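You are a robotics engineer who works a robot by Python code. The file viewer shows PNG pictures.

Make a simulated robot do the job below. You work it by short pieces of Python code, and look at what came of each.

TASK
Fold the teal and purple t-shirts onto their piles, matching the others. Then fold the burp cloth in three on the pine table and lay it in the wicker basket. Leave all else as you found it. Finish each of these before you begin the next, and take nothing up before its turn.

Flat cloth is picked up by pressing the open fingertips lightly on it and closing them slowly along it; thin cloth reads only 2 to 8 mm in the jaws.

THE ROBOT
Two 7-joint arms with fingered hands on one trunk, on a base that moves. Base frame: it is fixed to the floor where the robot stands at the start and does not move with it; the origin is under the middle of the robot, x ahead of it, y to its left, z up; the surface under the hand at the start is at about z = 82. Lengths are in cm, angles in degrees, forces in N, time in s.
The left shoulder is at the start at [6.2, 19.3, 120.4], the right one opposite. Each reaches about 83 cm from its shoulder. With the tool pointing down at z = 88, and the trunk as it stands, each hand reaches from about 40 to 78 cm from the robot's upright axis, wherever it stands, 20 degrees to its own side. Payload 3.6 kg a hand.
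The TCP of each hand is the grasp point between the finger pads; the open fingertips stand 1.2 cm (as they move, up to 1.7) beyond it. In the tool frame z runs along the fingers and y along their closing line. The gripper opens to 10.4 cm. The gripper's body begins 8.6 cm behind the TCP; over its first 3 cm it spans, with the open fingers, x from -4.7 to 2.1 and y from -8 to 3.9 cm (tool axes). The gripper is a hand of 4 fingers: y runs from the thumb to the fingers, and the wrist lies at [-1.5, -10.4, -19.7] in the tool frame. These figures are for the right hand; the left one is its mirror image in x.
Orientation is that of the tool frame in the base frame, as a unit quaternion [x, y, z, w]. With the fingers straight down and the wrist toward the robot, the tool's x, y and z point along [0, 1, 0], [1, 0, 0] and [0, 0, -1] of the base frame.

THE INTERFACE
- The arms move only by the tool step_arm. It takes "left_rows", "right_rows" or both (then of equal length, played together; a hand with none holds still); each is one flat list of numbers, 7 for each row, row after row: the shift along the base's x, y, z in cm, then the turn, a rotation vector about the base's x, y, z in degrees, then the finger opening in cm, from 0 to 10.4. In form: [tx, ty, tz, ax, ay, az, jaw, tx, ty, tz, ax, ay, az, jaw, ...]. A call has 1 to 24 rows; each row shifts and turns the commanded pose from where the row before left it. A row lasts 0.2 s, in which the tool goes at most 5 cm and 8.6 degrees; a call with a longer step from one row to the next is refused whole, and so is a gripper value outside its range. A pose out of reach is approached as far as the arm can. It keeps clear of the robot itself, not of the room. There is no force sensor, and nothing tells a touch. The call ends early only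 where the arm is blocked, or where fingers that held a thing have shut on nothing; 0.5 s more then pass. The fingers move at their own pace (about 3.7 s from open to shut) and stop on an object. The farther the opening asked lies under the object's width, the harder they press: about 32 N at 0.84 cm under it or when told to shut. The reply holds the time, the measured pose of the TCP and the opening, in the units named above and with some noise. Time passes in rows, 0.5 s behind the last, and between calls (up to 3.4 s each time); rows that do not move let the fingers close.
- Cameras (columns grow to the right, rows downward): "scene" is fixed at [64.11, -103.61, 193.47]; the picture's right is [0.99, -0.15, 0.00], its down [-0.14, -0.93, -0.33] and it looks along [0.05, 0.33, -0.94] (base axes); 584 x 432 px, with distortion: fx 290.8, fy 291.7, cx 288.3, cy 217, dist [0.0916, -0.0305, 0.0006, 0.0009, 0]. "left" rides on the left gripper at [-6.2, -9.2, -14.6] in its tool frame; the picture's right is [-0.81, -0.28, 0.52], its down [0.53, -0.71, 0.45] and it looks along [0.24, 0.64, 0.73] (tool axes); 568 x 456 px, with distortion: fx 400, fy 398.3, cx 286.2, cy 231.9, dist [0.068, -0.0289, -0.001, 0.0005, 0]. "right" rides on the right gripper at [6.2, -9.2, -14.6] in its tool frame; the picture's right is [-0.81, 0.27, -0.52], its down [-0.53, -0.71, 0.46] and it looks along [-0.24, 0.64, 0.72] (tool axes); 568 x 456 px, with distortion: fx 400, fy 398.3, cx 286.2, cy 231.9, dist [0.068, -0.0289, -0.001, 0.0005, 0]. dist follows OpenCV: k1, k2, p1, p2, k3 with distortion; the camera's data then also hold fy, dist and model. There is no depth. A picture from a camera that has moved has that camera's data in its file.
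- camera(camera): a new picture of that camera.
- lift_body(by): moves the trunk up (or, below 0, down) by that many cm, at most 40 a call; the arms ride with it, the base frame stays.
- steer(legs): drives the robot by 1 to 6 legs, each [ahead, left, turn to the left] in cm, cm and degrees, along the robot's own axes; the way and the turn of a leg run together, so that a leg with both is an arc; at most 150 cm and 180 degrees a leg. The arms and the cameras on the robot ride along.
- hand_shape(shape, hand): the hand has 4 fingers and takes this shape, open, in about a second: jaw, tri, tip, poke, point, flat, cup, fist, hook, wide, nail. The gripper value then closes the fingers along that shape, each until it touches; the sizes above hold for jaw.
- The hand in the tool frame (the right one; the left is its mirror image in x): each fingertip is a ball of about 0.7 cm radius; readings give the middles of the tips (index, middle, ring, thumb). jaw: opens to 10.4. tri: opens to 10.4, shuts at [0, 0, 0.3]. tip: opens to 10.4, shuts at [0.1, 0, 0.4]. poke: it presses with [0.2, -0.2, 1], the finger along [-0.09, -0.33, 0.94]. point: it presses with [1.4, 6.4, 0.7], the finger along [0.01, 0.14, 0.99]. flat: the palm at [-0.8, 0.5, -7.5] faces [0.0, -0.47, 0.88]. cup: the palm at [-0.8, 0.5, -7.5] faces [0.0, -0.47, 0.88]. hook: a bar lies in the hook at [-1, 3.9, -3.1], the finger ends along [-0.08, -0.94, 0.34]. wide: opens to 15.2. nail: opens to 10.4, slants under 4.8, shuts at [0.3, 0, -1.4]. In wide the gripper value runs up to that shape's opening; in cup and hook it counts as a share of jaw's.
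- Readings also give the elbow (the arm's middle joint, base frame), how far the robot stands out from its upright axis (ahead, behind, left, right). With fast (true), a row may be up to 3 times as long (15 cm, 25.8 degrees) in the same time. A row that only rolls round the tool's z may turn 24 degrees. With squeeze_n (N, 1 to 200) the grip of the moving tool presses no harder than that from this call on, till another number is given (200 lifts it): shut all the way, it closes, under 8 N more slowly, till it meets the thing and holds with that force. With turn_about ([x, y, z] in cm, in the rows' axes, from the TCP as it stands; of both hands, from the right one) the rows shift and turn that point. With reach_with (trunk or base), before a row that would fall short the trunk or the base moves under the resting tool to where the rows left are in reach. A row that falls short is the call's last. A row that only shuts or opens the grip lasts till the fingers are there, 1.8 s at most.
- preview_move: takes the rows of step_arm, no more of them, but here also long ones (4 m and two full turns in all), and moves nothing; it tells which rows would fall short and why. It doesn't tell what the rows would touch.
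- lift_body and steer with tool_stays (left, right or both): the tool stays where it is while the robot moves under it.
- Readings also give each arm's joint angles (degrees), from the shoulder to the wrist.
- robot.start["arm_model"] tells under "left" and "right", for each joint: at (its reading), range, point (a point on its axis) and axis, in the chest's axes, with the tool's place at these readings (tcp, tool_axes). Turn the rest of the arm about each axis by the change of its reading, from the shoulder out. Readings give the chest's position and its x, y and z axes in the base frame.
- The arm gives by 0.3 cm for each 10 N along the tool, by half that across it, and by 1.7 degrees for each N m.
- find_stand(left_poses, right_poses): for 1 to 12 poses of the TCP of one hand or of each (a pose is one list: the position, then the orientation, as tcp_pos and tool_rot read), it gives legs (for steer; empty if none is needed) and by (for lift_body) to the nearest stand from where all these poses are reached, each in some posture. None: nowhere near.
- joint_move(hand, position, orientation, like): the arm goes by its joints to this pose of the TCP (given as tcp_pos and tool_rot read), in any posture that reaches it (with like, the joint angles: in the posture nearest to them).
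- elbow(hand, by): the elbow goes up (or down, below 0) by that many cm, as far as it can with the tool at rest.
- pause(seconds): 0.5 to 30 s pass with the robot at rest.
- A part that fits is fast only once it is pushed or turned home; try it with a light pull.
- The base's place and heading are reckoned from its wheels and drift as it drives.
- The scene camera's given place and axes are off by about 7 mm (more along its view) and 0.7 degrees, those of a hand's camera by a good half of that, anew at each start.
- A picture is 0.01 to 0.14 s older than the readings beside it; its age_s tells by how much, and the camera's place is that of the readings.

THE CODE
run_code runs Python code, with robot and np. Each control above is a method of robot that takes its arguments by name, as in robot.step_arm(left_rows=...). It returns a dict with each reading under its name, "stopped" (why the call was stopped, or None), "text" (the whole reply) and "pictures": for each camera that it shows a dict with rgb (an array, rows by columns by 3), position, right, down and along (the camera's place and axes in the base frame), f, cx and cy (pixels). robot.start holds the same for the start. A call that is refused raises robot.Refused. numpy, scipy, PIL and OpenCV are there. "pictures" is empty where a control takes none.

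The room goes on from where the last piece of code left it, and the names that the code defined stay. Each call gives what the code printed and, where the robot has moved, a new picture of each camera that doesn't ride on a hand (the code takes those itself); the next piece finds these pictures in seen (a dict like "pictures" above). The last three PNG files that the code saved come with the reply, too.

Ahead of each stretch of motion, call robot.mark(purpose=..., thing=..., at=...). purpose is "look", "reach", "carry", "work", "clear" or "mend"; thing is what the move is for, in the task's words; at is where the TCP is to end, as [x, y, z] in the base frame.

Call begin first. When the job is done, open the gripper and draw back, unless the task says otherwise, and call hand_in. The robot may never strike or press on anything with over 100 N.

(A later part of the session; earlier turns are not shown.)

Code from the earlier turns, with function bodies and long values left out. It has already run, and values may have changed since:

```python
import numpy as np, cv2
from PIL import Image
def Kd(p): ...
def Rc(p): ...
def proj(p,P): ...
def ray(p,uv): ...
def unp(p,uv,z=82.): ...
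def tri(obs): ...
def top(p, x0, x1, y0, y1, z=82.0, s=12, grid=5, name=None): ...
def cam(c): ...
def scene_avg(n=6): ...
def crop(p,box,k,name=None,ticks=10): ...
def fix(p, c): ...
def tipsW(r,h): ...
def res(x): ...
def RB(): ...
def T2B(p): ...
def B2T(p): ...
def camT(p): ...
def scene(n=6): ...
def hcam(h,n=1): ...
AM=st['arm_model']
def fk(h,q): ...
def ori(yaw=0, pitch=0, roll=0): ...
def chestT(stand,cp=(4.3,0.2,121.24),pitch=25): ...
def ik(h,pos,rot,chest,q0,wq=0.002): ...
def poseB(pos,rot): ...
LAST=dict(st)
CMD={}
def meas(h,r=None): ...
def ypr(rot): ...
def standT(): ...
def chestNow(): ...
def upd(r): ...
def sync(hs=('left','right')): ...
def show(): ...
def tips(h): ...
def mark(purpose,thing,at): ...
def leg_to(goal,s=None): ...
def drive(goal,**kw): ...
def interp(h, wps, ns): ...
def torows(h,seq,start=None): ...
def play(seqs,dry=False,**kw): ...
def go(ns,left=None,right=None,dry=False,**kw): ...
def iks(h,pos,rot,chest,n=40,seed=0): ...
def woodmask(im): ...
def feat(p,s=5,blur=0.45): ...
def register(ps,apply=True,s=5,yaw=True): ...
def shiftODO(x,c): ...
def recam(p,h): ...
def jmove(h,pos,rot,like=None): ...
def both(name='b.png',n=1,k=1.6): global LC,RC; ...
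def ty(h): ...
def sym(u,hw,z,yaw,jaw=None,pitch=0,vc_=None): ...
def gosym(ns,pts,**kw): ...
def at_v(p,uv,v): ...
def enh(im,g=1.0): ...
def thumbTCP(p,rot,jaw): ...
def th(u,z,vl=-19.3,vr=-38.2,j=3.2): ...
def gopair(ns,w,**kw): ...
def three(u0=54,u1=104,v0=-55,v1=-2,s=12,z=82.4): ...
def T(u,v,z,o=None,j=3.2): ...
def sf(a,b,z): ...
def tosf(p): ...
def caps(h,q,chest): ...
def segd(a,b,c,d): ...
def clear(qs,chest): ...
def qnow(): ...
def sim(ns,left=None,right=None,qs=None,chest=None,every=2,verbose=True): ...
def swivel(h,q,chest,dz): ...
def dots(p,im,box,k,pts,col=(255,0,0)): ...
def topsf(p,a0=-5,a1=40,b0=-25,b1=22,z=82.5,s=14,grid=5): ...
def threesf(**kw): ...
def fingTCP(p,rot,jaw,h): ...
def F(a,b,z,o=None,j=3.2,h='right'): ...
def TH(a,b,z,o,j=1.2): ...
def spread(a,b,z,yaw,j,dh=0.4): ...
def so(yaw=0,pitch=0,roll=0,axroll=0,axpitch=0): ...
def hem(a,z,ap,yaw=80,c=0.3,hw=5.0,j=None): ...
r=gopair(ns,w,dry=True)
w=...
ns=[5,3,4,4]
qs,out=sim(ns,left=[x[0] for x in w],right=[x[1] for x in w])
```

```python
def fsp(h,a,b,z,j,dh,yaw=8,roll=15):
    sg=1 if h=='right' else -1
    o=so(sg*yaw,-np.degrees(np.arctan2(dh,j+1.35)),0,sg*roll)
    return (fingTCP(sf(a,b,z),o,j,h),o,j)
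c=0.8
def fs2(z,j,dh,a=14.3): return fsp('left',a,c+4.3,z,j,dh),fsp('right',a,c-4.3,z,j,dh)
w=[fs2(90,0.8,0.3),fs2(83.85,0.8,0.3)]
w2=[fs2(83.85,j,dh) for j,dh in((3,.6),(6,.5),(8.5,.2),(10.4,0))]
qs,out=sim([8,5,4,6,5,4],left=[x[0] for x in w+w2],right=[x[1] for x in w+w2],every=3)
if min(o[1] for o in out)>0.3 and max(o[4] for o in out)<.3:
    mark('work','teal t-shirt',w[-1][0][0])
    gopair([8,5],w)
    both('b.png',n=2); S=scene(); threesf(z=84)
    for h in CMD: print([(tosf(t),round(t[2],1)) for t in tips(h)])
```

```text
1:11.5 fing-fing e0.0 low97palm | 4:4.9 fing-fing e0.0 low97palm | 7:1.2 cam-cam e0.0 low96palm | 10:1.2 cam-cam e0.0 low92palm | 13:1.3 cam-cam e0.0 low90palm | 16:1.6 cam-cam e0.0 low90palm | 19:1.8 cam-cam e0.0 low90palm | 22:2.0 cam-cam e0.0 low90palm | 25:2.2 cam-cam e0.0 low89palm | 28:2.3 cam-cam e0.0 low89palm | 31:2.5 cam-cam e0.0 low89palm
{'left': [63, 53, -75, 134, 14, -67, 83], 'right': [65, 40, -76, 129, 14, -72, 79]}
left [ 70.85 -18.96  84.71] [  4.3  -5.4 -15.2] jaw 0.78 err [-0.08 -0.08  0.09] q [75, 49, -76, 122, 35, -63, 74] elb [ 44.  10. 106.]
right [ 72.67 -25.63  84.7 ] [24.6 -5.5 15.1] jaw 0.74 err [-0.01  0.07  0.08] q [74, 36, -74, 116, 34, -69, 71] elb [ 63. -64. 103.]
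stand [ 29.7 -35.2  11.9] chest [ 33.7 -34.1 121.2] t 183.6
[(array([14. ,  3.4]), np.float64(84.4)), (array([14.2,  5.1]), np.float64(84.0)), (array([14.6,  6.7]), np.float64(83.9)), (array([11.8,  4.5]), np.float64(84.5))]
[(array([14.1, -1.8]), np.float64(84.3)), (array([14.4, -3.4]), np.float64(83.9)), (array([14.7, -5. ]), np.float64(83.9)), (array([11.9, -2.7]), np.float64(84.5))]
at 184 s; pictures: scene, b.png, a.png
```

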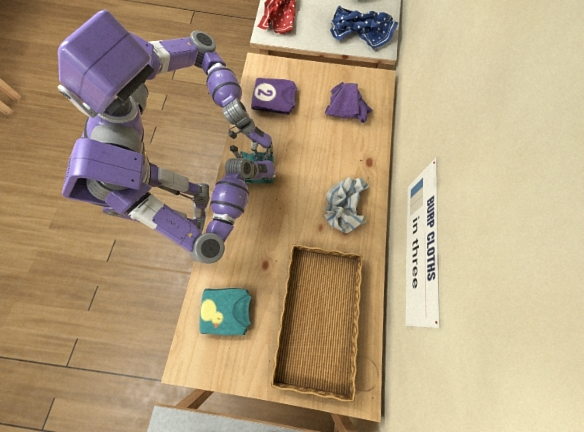

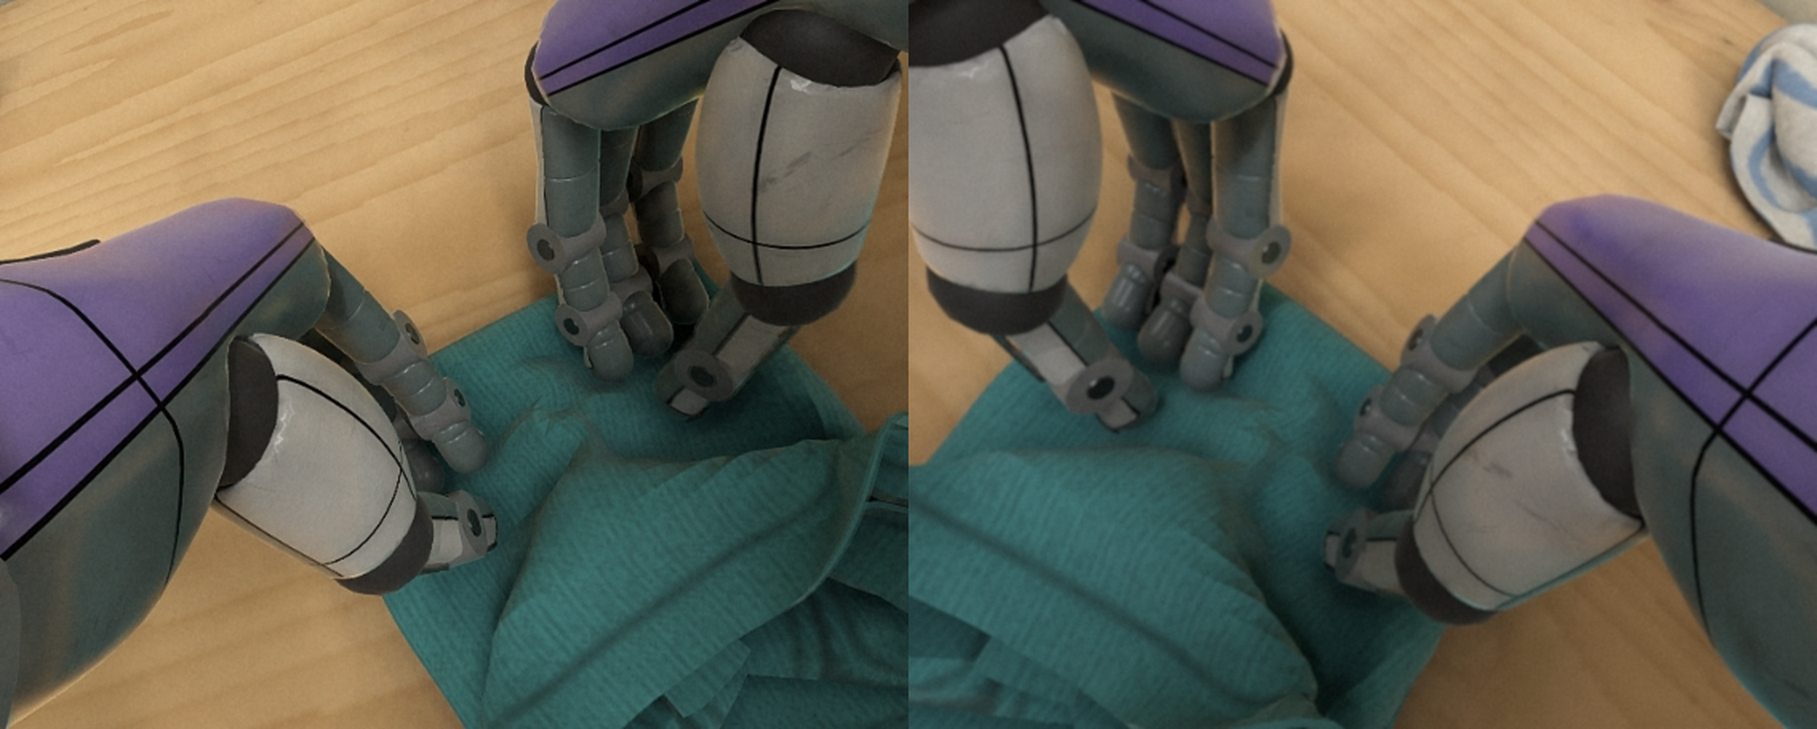

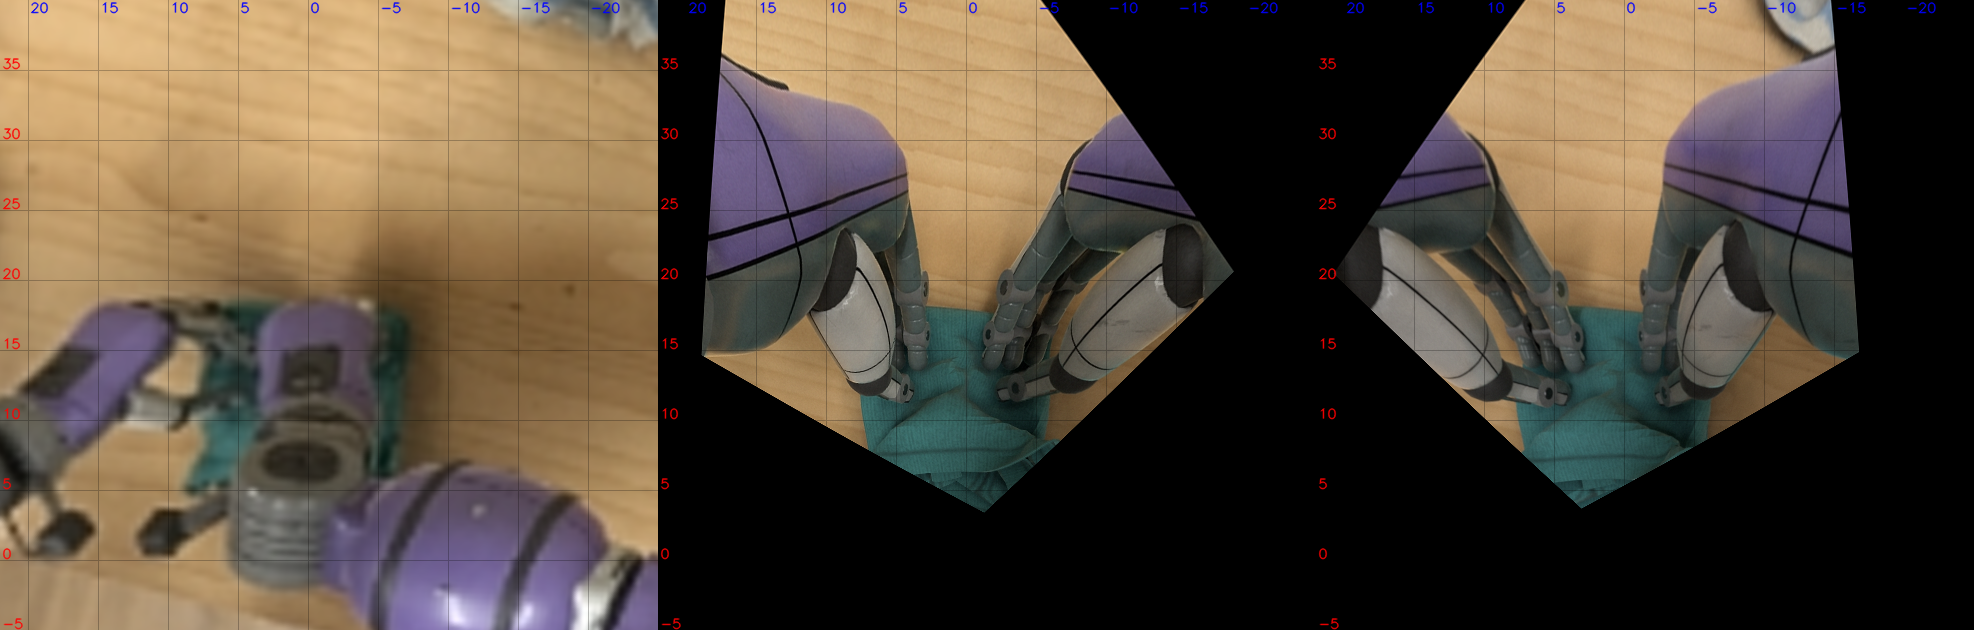

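```python
w2=[fs2(83.7,j,dh) for j,dh in((3,.6),(6,.6),(8.5,.35),(10.4,0.1))]
gopair([4,6,5,5],w2)
both('b.png',n=2); S=scene(); threesf(z=84)
```

```text
left [ 66.05 -19.53  84.22] [  6.5   1.9 -15. ] jaw 9.53 err [-0.06 -0.07  0.02] q [66, 54, -78, 134, 14, -66, 85] elb [ 41.  11. 105.]
right [ 68.14 -27.48  84.3 ] [22.5  1.6 14.9] jaw 9.72 err [-0.03  0.03  0.1 ] q [65, 40, -76, 129, 16, -72, 79] elb [ 60. -67. 101.]
stand [ 29.7 -35.2  11.9] chest [ 33.7 -34.1 121.3] t 188.7
at 193 s; pictures: scene, b.png, a.png
```

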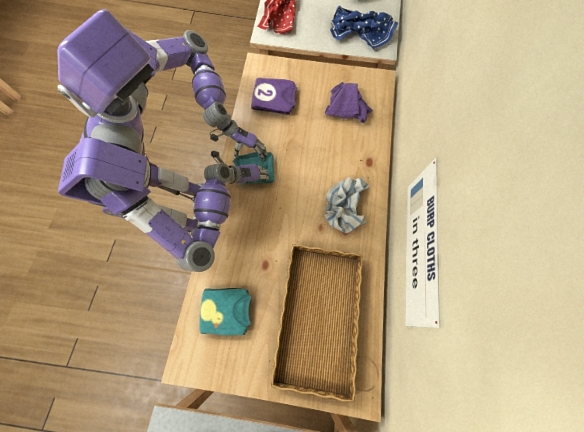

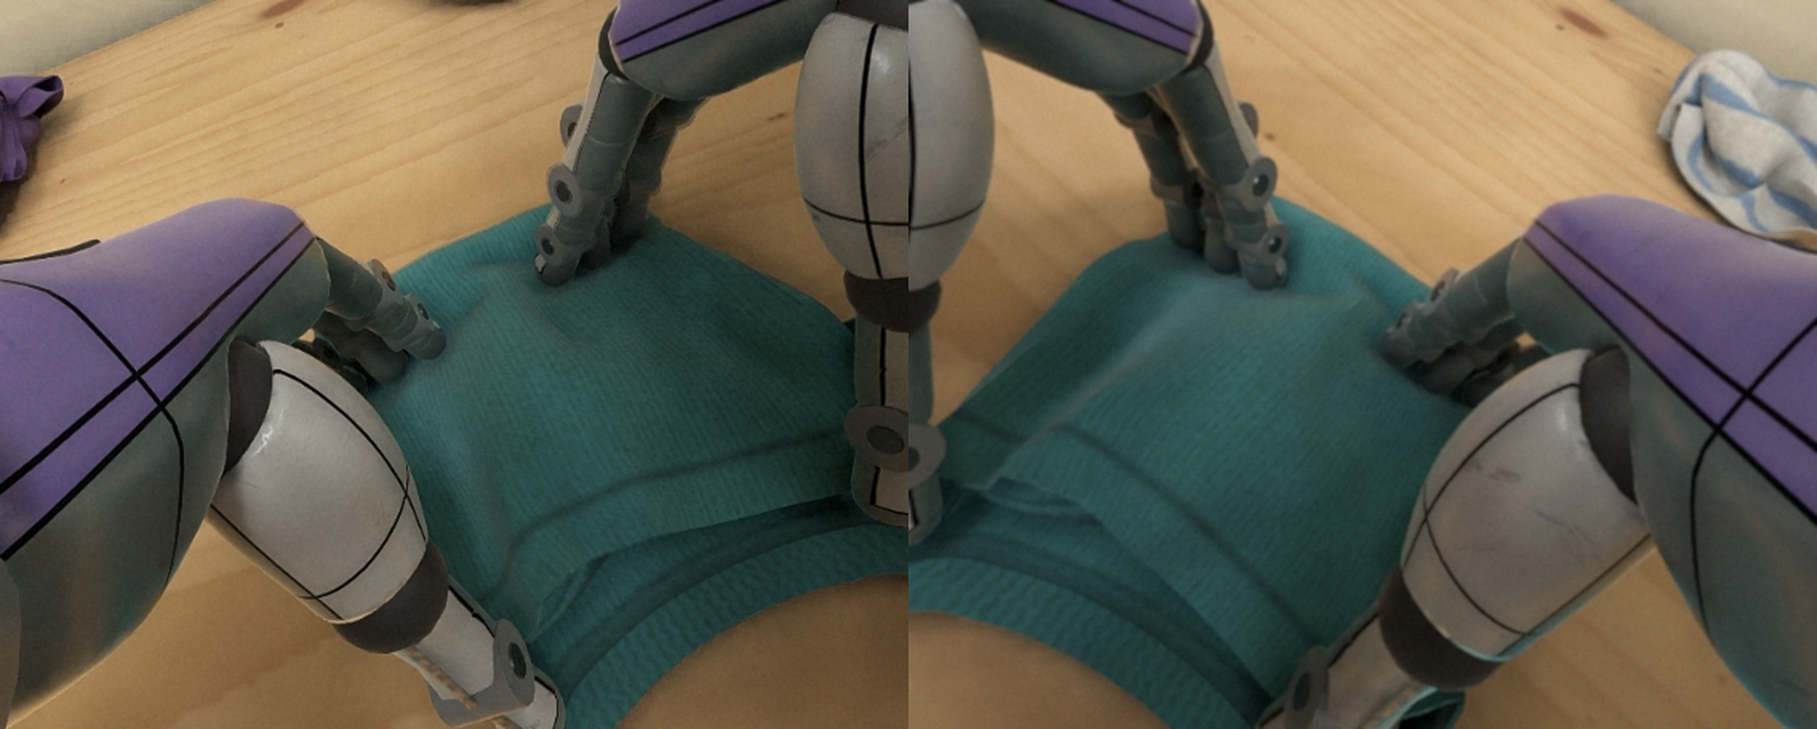

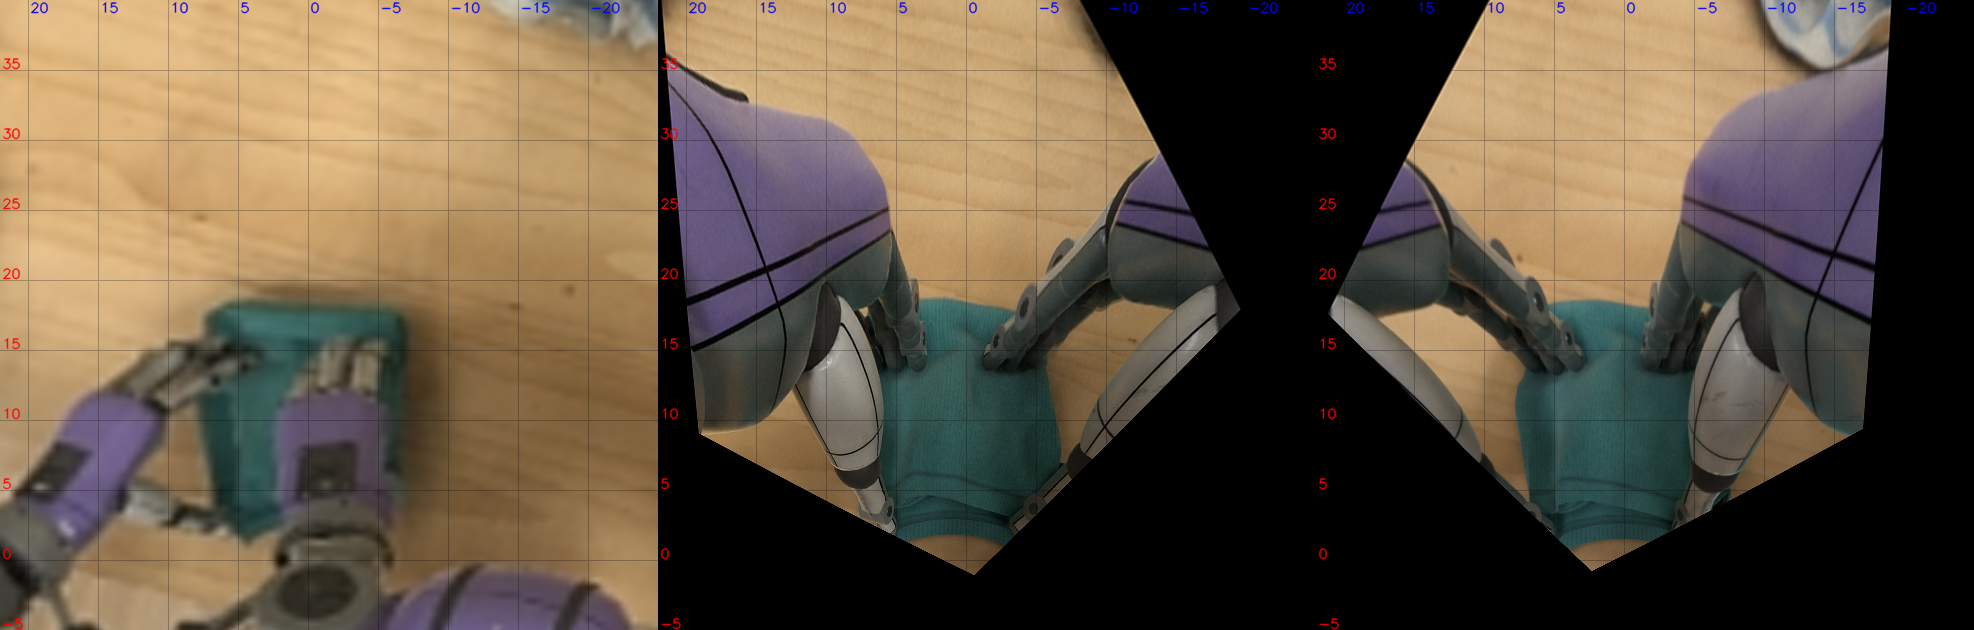

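```python
show()
both('b.png',2); S=scene(3); threesf(a0=-5,a1=25,b0=-14,b1=14,z=83,s=14,grid=2)
```

```text
left [ 66.05 -19.53  84.22] [  6.5   1.9 -15. ] jaw 9.53 err [-0.06 -0.07  0.02] q [66, 54, -78, 134, 14, -66, 85] elb [ 41.  11. 105.]
right [ 68.14 -27.48  84.3 ] [22.5  1.6 14.9] jaw 9.72 err [-0.03  0.03  0.1 ] q [65, 40, -76, 129, 16, -72, 79] elb [ 60. -67. 101.]
stand [ 29.7 -35.2  11.9] chest [ 33.7 -34.1 121.3] t 188.7
at 198 s; pictures: b.png, a.png
```

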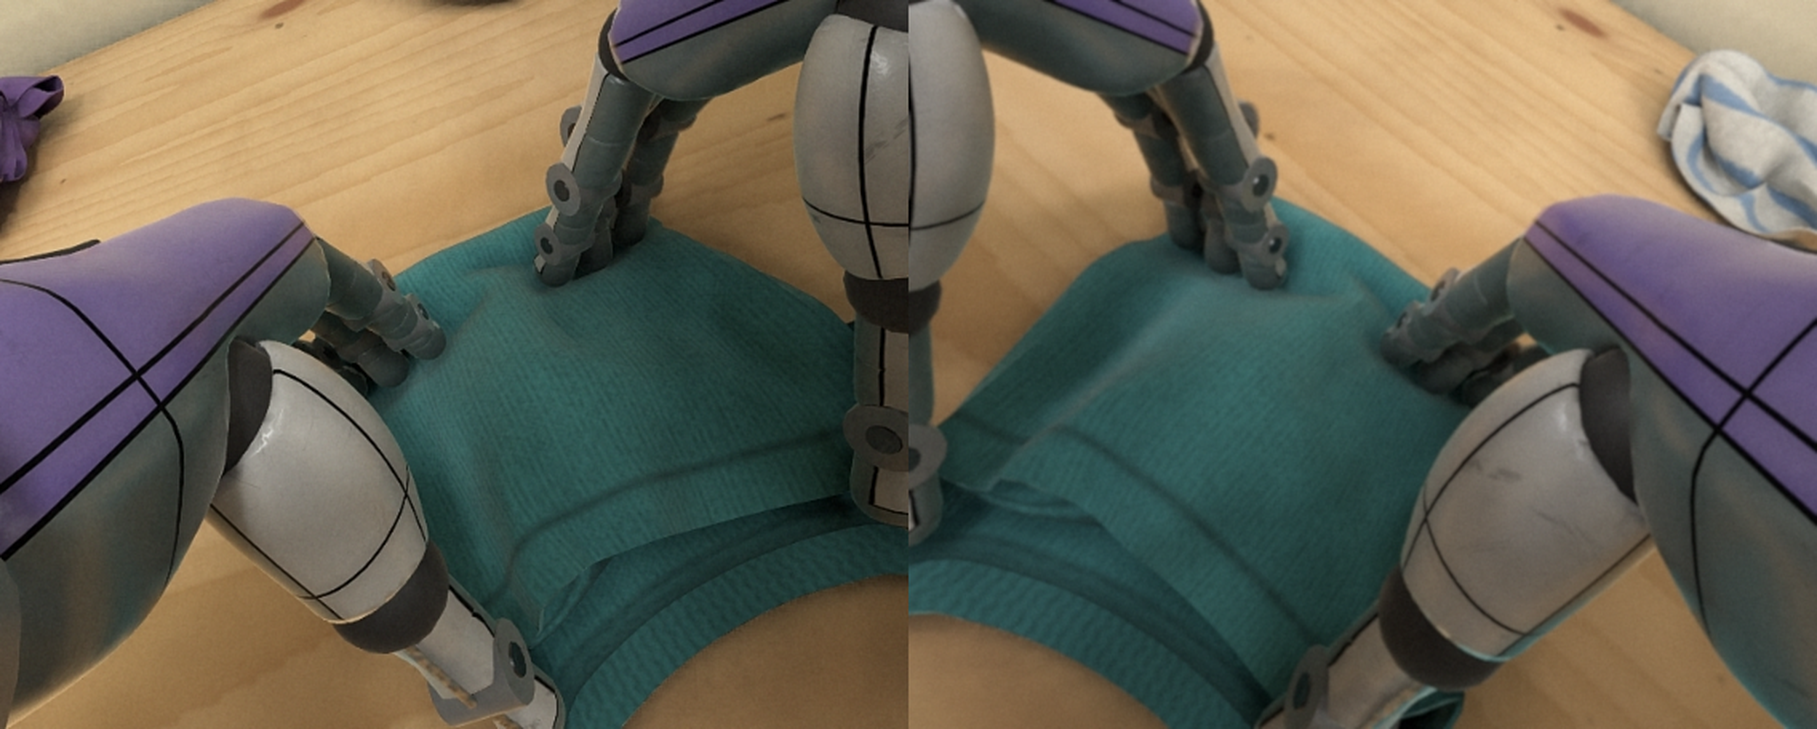

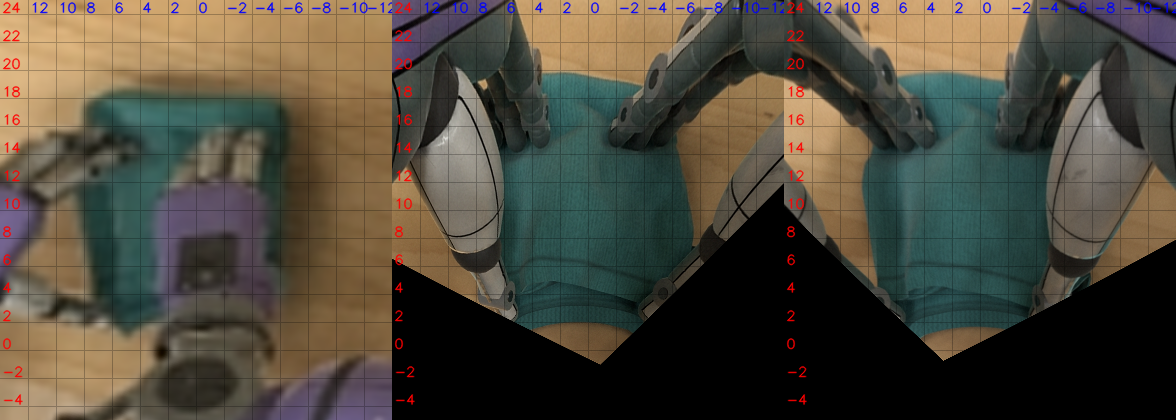

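```python
print(AM['right']['range'])
ch=chestNow(); q0=qnow()['right']
for yaw in (0,15):
  for p in (0,-10,-20,-30):
    o=so(yaw,p,0); q,e,el=ik('right',sf(17.5,1,84),o,ch,q0); print('grip',yaw,p,np.round(q),round(e,2),np.round(el))
PT=np.array([62.0,-82.05]); hp=8.5
for st in [(29.7,-35.2,11.9),(25,-60,8.5),(15,-65,8.5),(20,-70,8.5),(10,-70,8.5),(20,-75,0)]:
    ch=chestT(st); q=q0
    for d,z,p in [(16,102,10),(10,98,35),(4,91,55),(2,87.2,65),(2,87.2,75)]:
        pos=np.r_[PT+d*np.array([np.cos(np.radians(hp)),np.sin(np.radians(hp))]),z]
        q,e,el=ik('right',pos,ori(hp,p,0),ch,q); low=min((min(x[1][2],x[2][2])-x[3],x[0]) for x in caps('right',q,ch) if x[0] not in('fing',))
        print(st,d,z,p,np.round(q),round(e,2),np.round(el),round(low[0],1),low[1])
```

```text
[[-66.0, 170.0], [-23.0, 147.0], [-147.0, 147.0], [2.0, 144.0], [-164.0, 164.0], [-115.0, 115.0], [-172.0, 172.0]]
grip 0 0 [ 76.  17. -77. 103.  18. -88.  75.] 0.0 [ 65. -54. 102.]
grip 0 -10 [ 79.  15. -74.  97.  30. -89.  70.] 0.0 [ 65. -53. 103.]
grip 0 -20 [ 81.  13. -71.  89.  41. -91.  64.] 0.0 [ 66. -51. 104.]
grip 0 -30 [ 82.   9. -67.  78.  48. -94.  57.] 0.0 [ 66. -49. 104.]
grip 15 0 [ 78.  22. -79. 105.  24. -77.  63.] 0.0 [ 65. -56. 103.]
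grip 15 -10 [ 81.  18. -76.  98.  36. -81.  57.] 0.0 [ 66. -54. 104.]
grip 15 -20 [ 82.  14. -73.  88.  45. -85.  50.] 0.0 [ 66. -52. 104.]
grip 15 -30 [ 83.   8. -69.  76.  51. -91.  43.] 0.0 [ 66. -49. 105.]
(29.7, -35.2, 11.9) 16 102 10 [ 41. 128. -56. 109.  15.  10.  97.] 0.0 [ 42. -79. 137.] 100.7 thumb
(29.7, -35.2, 11.9) 10 98 35 [ 114.  132. -114.  116.    8.   11.   67.] 0.0 [ 26. -81. 119.] 96.0 thumb
(29.7, -35.2, 11.9) 4 91 55 [ 139.  147. -138.  100.   15.   40.   40.] 0.0 [ 22. -75. 108.] 88.3 thumb
(29.7, -35.2, 11.9) 2 87.2 65 [ 147.  147. -147.   85.   18.   59.   34.] 0.59 [ 24. -75. 105.] 82.2 fore2
(29.7, -35.2, 11.9) 2 87.2 75 [ 155.  147. -147.   74.   13.   71.   38.] 2.27 [ 26. -74. 102.] 79.7 fore2
(25, -60, 8.5) 16 102 10 [ 84.  77. -57. 129.  48. -67.  56.] 0.0 [  47. -106.  117.] 100.7 thumb
(25, -60, 8.5) 10 98 35 [ 74.  92. -84. 144. -22. -53. 104.] 0.73 [  40. -109.  119.] 95.6 thumb
(25, -60, 8.5) 4 91 55 [  53.   81. -100.  132.  -76.  -81.  128.] 0.0 [  42. -107.  113.] 88.3 thumb
(25, -60, 8.5) 2 87.2 65 [  47.   70. -103.  117.  -88.  -94.  134.] 0.0 [  42. -105.  108.] 81.6 fore2
(25, -60, 8.5) 2 87.2 75 [  46.   65. -102.  108.  -95. -102.  136.] 0.0 [  43. -104.  105.] 77.7 fore2
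(15, -65, 8.5) 16 102 10 [ 90.  56. -59. 106.  46. -70.  48.] 0.0 [  46. -104.  114.] 100.7 thumb
(15, -65, 8.5) 10 98 35 [ 64.  70. -59. 129.  -4. -56.  82.] 0.0 [  37. -110.  111.] 96.0 thumb
(15, -65, 8.5) 4 91 55 [ 45.  68. -71. 123. -63. -65. 117.] 0.0 [  34. -110.  107.] 88.3 thumb
(15, -65, 8.5) 2 87.2 65 [ 41.  61. -76. 110. -82. -74. 129.] 0.0 [  33. -108.  104.] 81.6 fore2
(15, -65, 8.5) 2 87.2 75 [ 40.  56. -77. 101. -92. -82. 135.] 0.0 [  33. -106.  101.] 77.7 fore2
(20, -70, 8.5) 16 102 10 [ 90.  53. -60. 118.  41. -80.  58.] 0.0 [  52. -108.  113.] 100.7 thumb
(20, -70, 8.5) 10 98 35 [ 67.  64. -67. 139.  -9. -72.  83.] 0.0 [  44. -113.  109.] 96.0 thumb
(20, -70, 8.5) 4 91 55 [ 49.  62. -83. 130. -65. -77. 108.] 0.0 [  40. -113.  105.] 88.3 thumb
(20, -70, 8.5) 2 87.2 65 [ 44.  56. -87. 116. -83. -84. 119.] 0.0 [  39. -111.  102.] 81.6 fore2
(20, -70, 8.5) 2 87.2 75 [ 43.  51. -88. 106. -92. -90. 125.] 0.0 [  39. -109.  100.] 77.7 fore2
(10, -70, 8.5) 16 102 10 [ 95.  43. -61.  92.  43. -70.  45.] 0.0 [  45. -104.  113.] 100.7 thumb
(10, -70, 8.5) 10 98 35 [ 69.  55. -58. 118.  -1. -59.  73.] 0.0 [  37. -110.  107.] 96.0 thumb
(10, -70, 8.5) 4 91 55 [ 50.  56. -67. 116. -56. -60. 108.] 0.0 [  32. -111.  103.] 88.3 thumb
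(10, -70, 8.5) 2 87.2 65 [ 46.  51. -72. 104. -78. -68. 124.] 0.0 [  31. -109.  100.] 81.6 fore2
(10, -70, 8.5) 2 87.2 75 [ 46.  47. -74.  95. -90. -75. 132.] 0.0 [  31. -107.   99.] 77.7 fore2
(20, -75, 0) 16 102 10 [ 94.  32. -66. 108.  36. -83.  58.] 0.0 [  53. -108.  112.] 100.7 thumb
(20, -75, 0) 10 98 35 [ 75.  42. -73. 131.  -9. -77.  76.] 0.0 [  46. -113.  105.] 96.0 thumb
(20, -75, 0) 4 91 55 [ 59.  45. -90. 124. -59. -76.  99.] 0.0 [  40. -114.  100.] 88.3 thumb
(20, -75, 0) 2 87.2 65 [ 55.  41. -96. 112. -79. -82. 112.] 0.0 [  38. -113.   98.] 81.6 fore2
(20, -75, 0) 2 87.2 75 [ 54.  38. -97. 102. -89. -87. 119.] 0.0 [  39. -111.   97.] 77.7 fore2
at 198 s; pictures: none, as the robot has not moved
```

```python
pl,ol,_=CMD['left']; pr,or_,_=CMD['right']
Lw=[(pl+[0.3,0.3,2.5],ol,9.5),(sf(12,13,91),so(-25,0,-8),7),(sf(16,19,93),so(-55,0,0),5)]
Rw=[(pr+[0.3,0,2.5],or_,9.6),(sf(13,-1.5,91),so(6,-3,7),7.5),(sf(17.5,0.3,90.5),so(0,-8,0),5.5)]
ns=[2,5,5]
qs,out=sim(ns,Lw,Rw)
if min(o[1] for o in out)>0 and max(o[4] for o in out)<0.3:
    mark('reach','teal t-shirt',Rw[-1][0]); go(ns,Lw,Rw)
    both('b.png',2); S=scene(4); threesf(a0=-5,a1=25,b0=-14,b1=14,z=83,s=14,grid=2)
```

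```text
1:2.8 cam-cam e0.0 low92palm | 3:4.0 cam-cam e0.0 low94palm | 5:6.4 cam-cam e0.0 low96palm | 7:8.4 cam-cam e0.0 low96palm | 9:10.6 cam-cam e0.0 low96palm | 11:9.7 fing-cam e0.0 low96palm
{'left': [87, 72, -72, 114, 87, -50, -15], 'right': [85, 17, -73, 104, 35, -96, 72]}
left [70.05 -4.03 93.05] [-40.5   0.   -0.4] jaw 5.17 err [ 0.   -0.08  0.05] q [91, 72, -76, 114, 89, -48, -14] elb [ 37.  16. 116.]
right [ 76.12 -21.66  90.58] [14.8 -8.   0.1] jaw 5.47 err [-0.03  0.03  0.08] q [85, 17, -72, 104, 36, -96, 72] elb [ 67. -53. 106.]
stand [ 29.7 -35.2  11.9] chest [ 33.8 -34.1 121.3] t 201.6
at 202 s; pictures: scene, b.png, a.png
```

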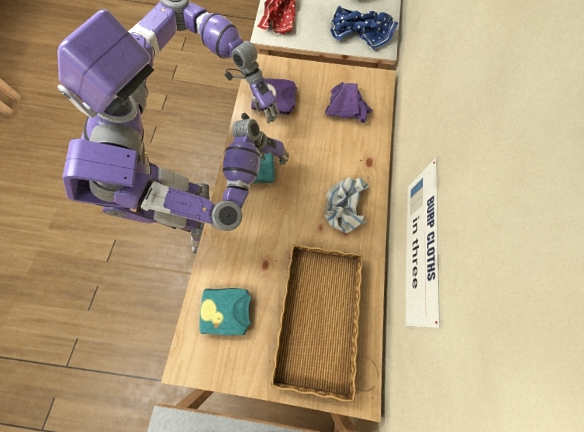

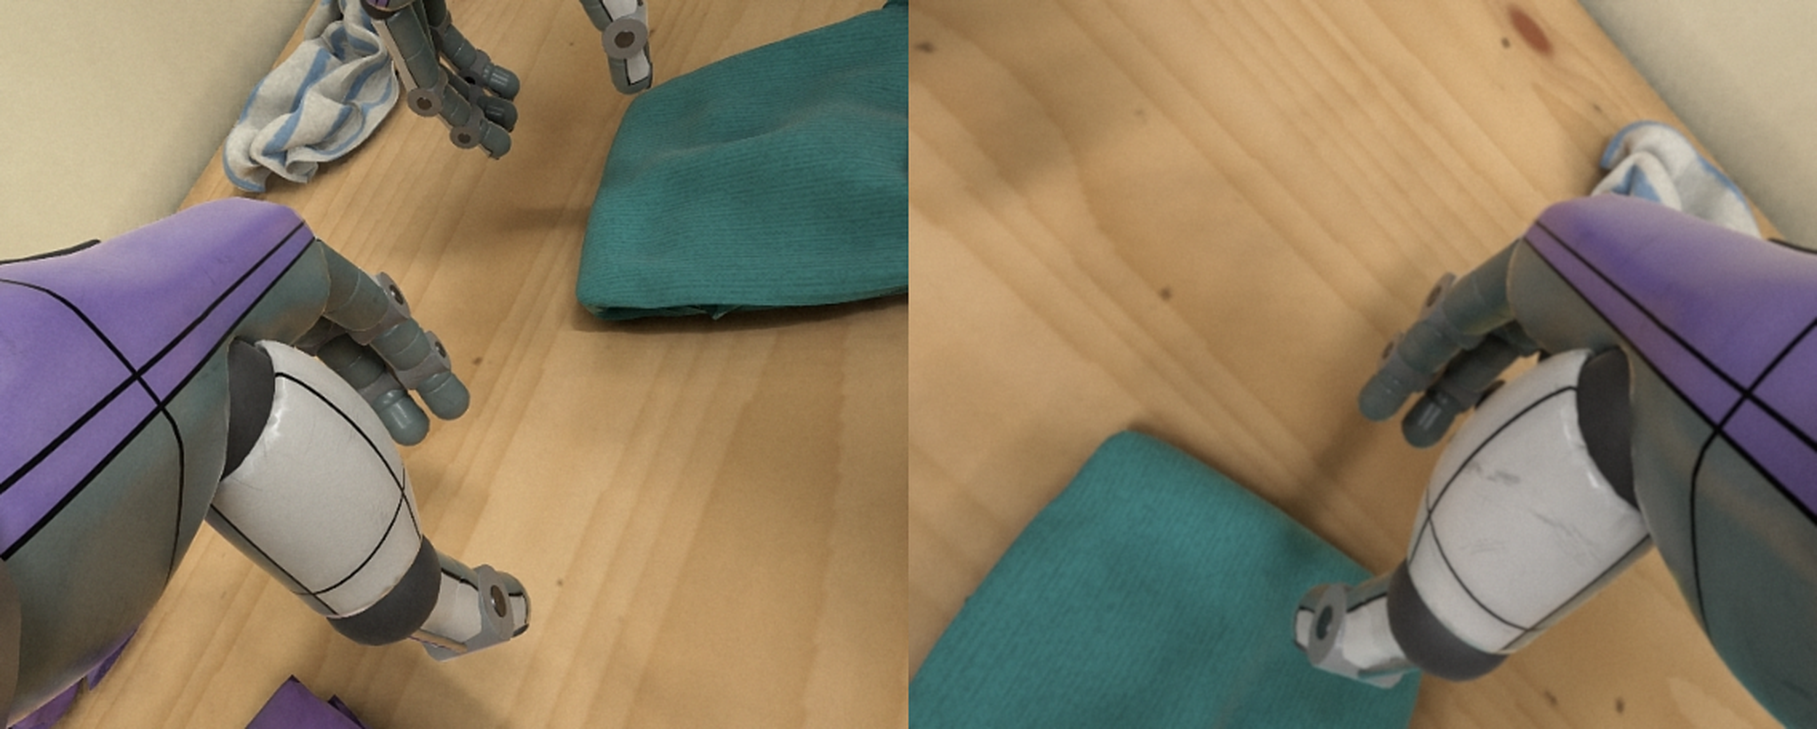

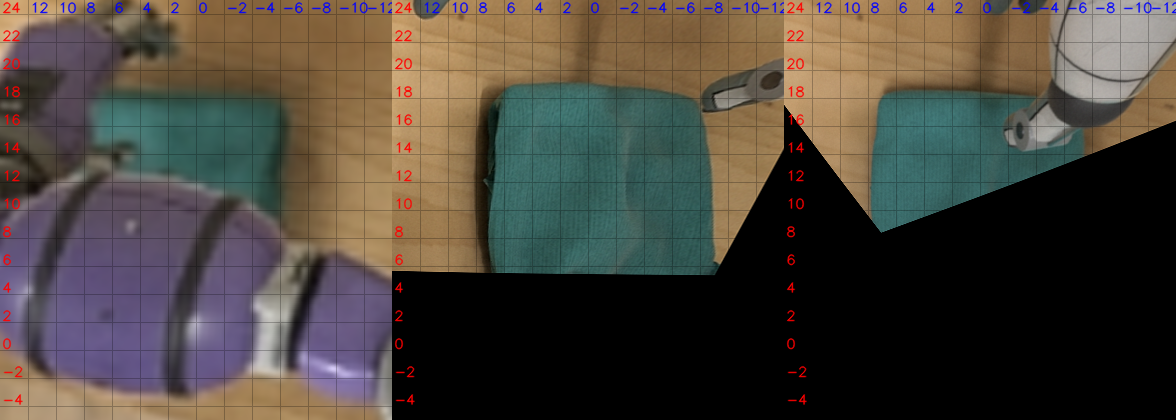

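```python
LC=hcam('left',4); RC=hcam('right',4)
A=crop(LC,(340,0,568,220),4); B_=crop(RC,(0,236,330,456),4)
Image.fromarray(enh(A) if False else A).save('a.png'); Image.fromarray(B_).save('b.png')
Image.fromarray(np.hstack([topsf(p,a0=4,a1=22,b0=-10,b1=11,z=83.8,s=25,grid=2) for p in (S,LC,RC)])).save('c.png')
```

```text
at 202 s; pictures: a.png, b.png, c.png
```

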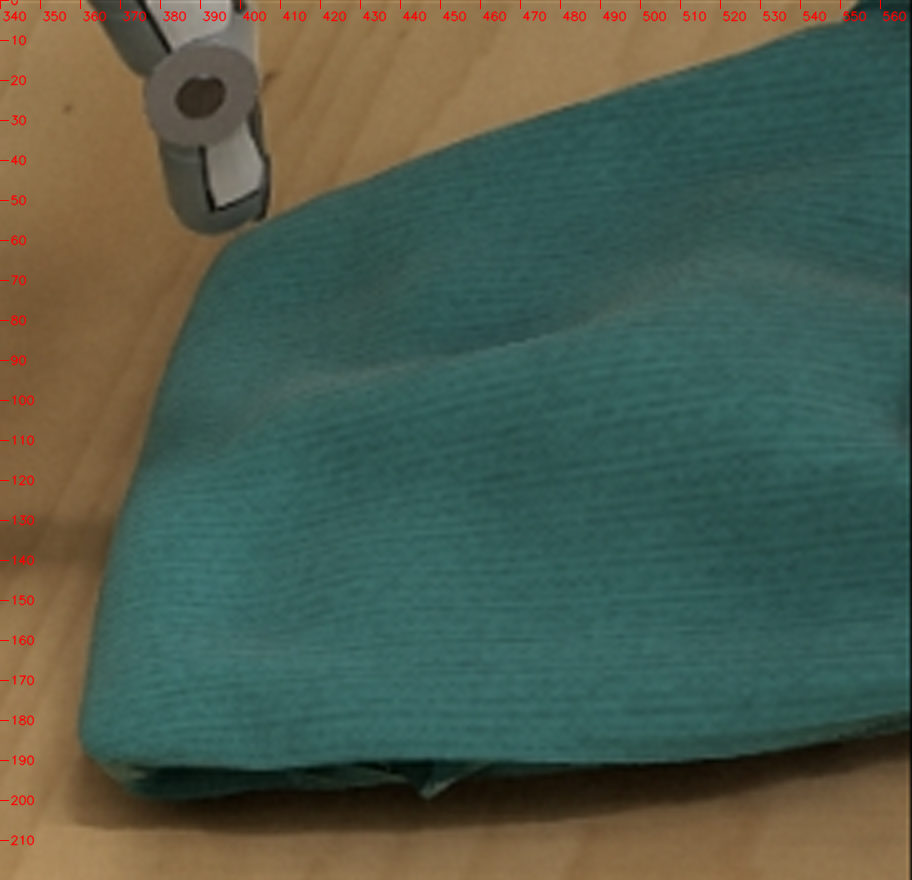

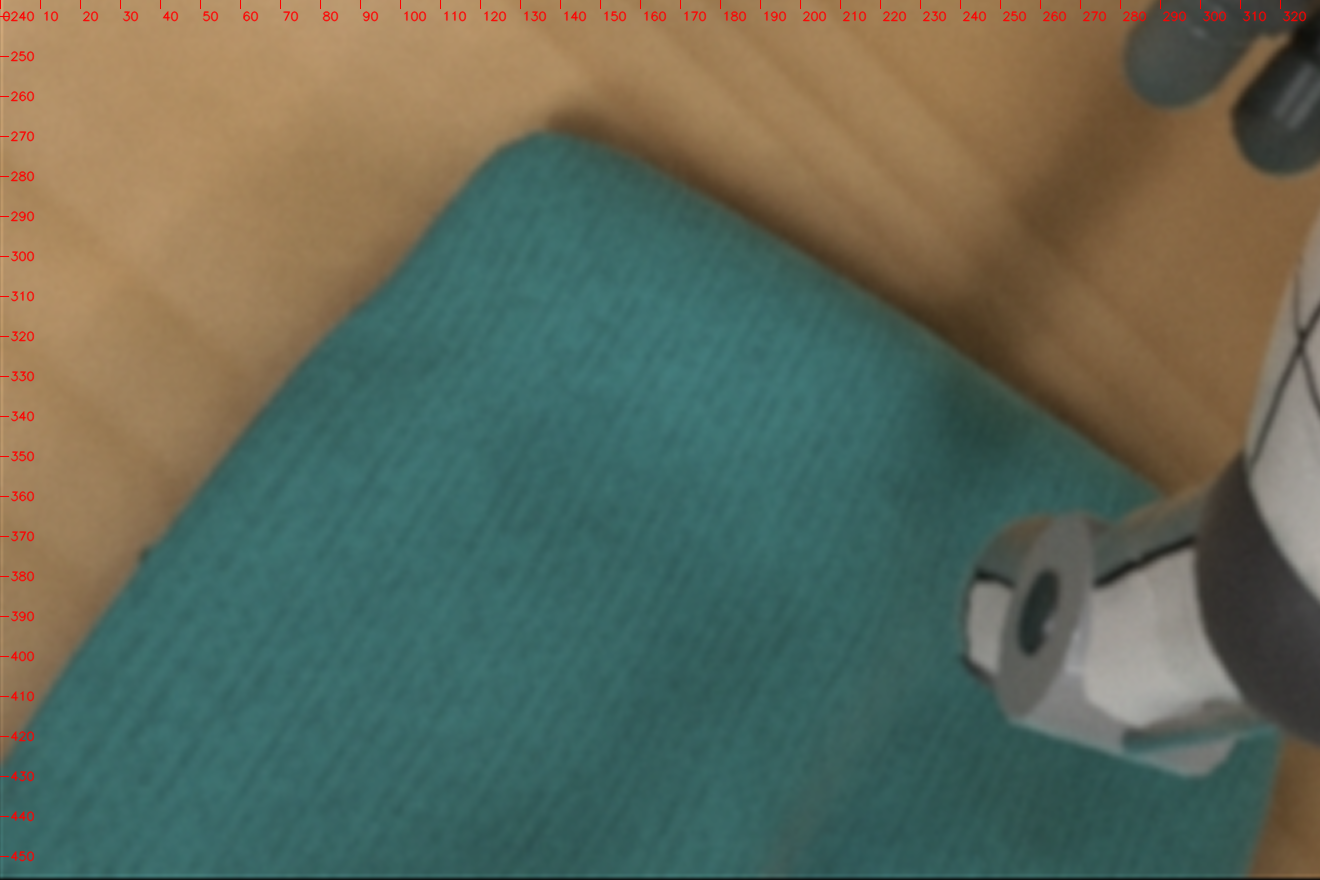

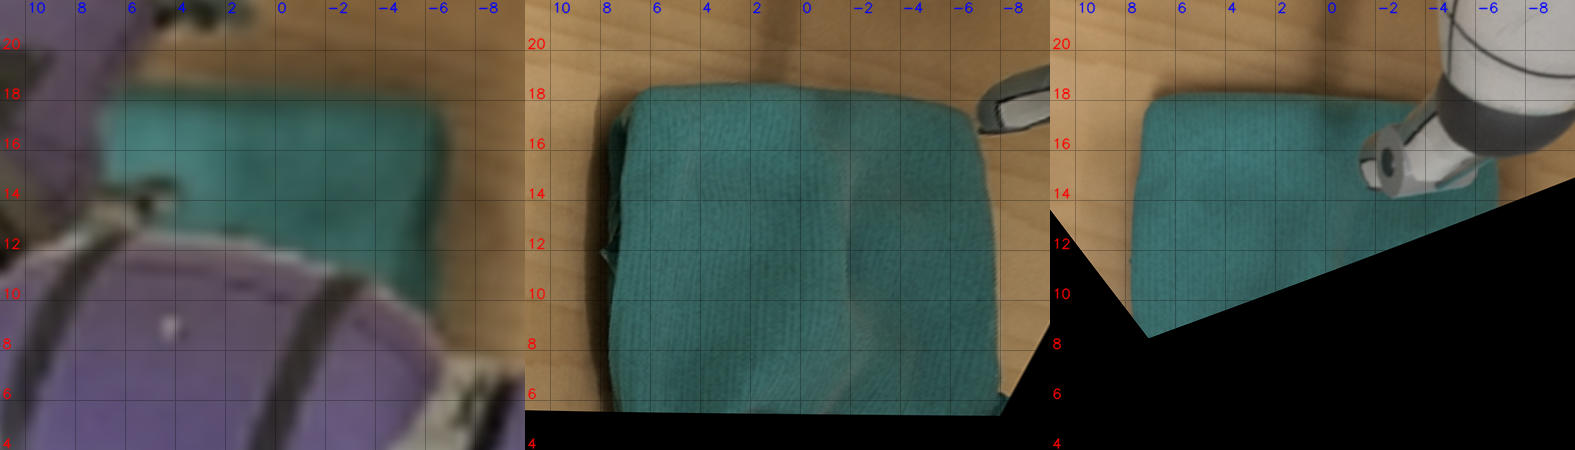

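```python
def NG(j,jc=None,dz=0,a=14.6,b=0.7,zt=83.8,yaw=-2,dh=0.98,pmax=17):
    p=-min(pmax,np.degrees(np.arcsin(dh/(j+1.33)))); o=so(yaw,p,0)
    return (thumbTCP(sf(a,b,zt+dz),o,j),o,j if jc is None else jc)
Rw=[NG(4.8,dz=2.5),NG(4.8),NG(3.7),NG(2.6),NG(1.5),NG(1.3,0),NG(1.3,0)]
ns=[3,3,3,3,3,3,2]
mark('reach','teal t-shirt',Rw[-1][0])
go(ns,right=Rw,squeeze_n=22)
both('b.png',2); print(tosf(tips('right')[0]),tosf(tips('right')[3]))
```

```text
left [70.02 -4.08 93.03] [-40.5   0.   -0.4] jaw 4.97 err [-0.02 -0.13  0.03] q [91, 72, -76, 114, 88, -48, -14] elb [ 37.  16. 116.]
right [ 74.6  -21.64  83.8 ] [ 12.5 -17.3  -0. ] jaw 0.88 err [0.05 0.1  0.06] q [80, 15, -74, 95, 38, -91, 71] elb [ 66. -52. 103.]
stand [ 29.7 -35.2  11.9] chest [ 33.8 -34.1 121.2] t 206.1
[17.   1.4] [15.7  0.9]
at 206 s; pictures: scene, b.png
```

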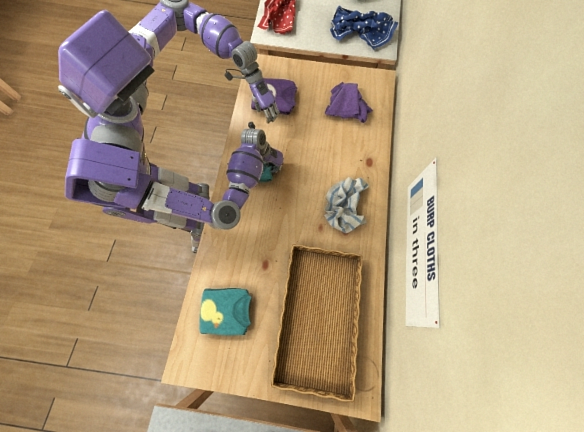

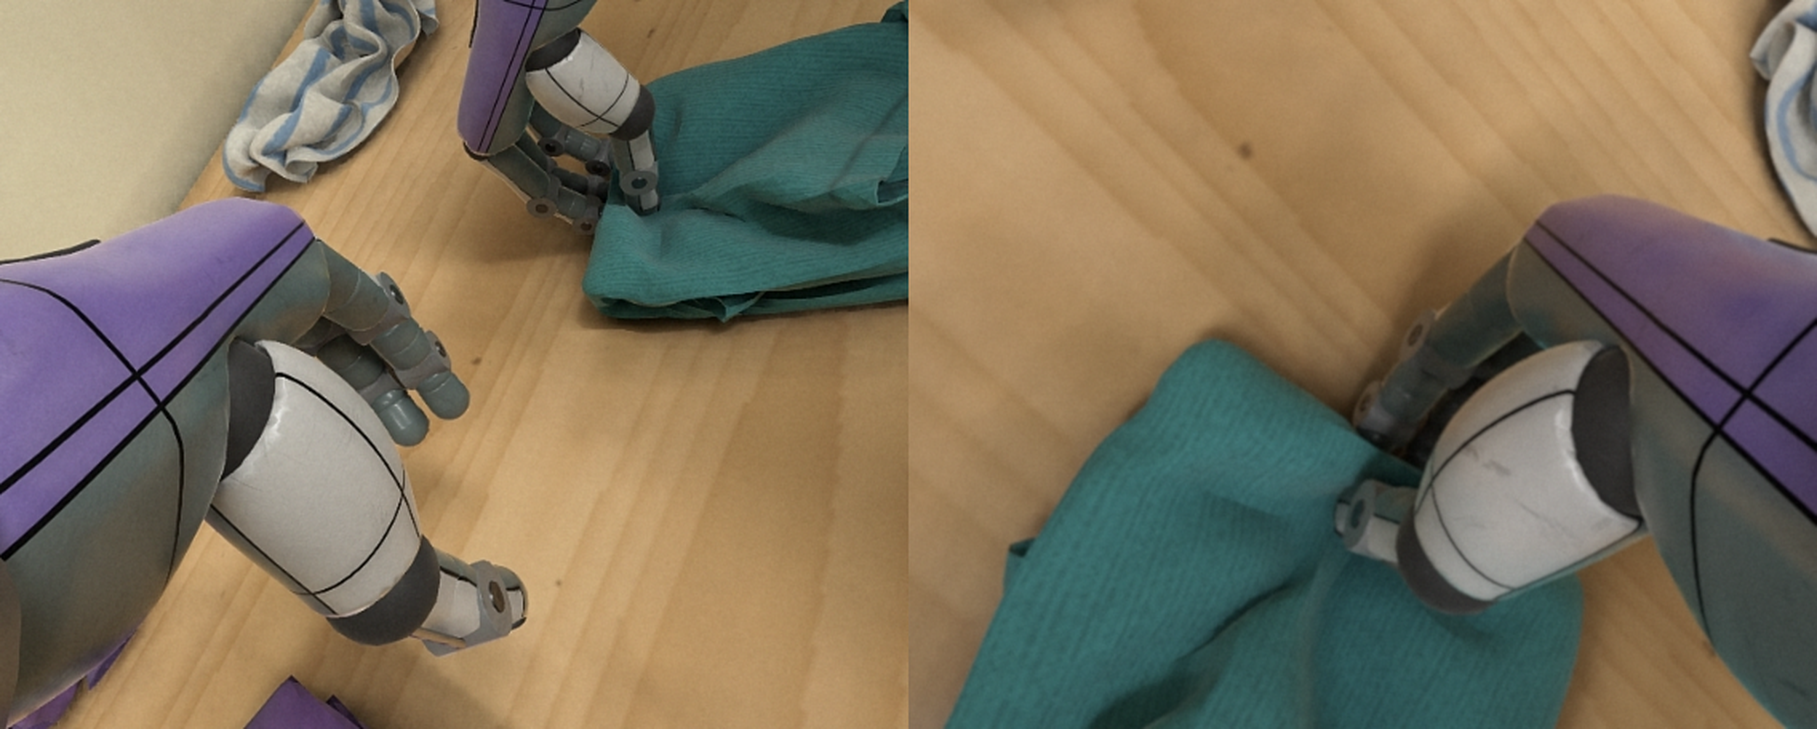

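```python
LC=hcam('left',4); RC=hcam('right',4); S=scene(4)
Image.fromarray(crop(LC,(320,0,568,220),5)).save('a.png')
Image.fromarray(np.hstack([topsf(p,a0=0,a1=22,b0=-10,b1=11,z=84.2,s=25,grid=2) for p in (S,LC,RC)])).save('c.png')
print(LAST['right_fingertips'])
```

```text
[[0.66, 1.09, 0.27], [-1.01, 1.07, 0.3], [-2.75, 0.77, 0.07], [0.12, -0.32, -0.07]]
at 206 s; pictures: a.png, c.png
```

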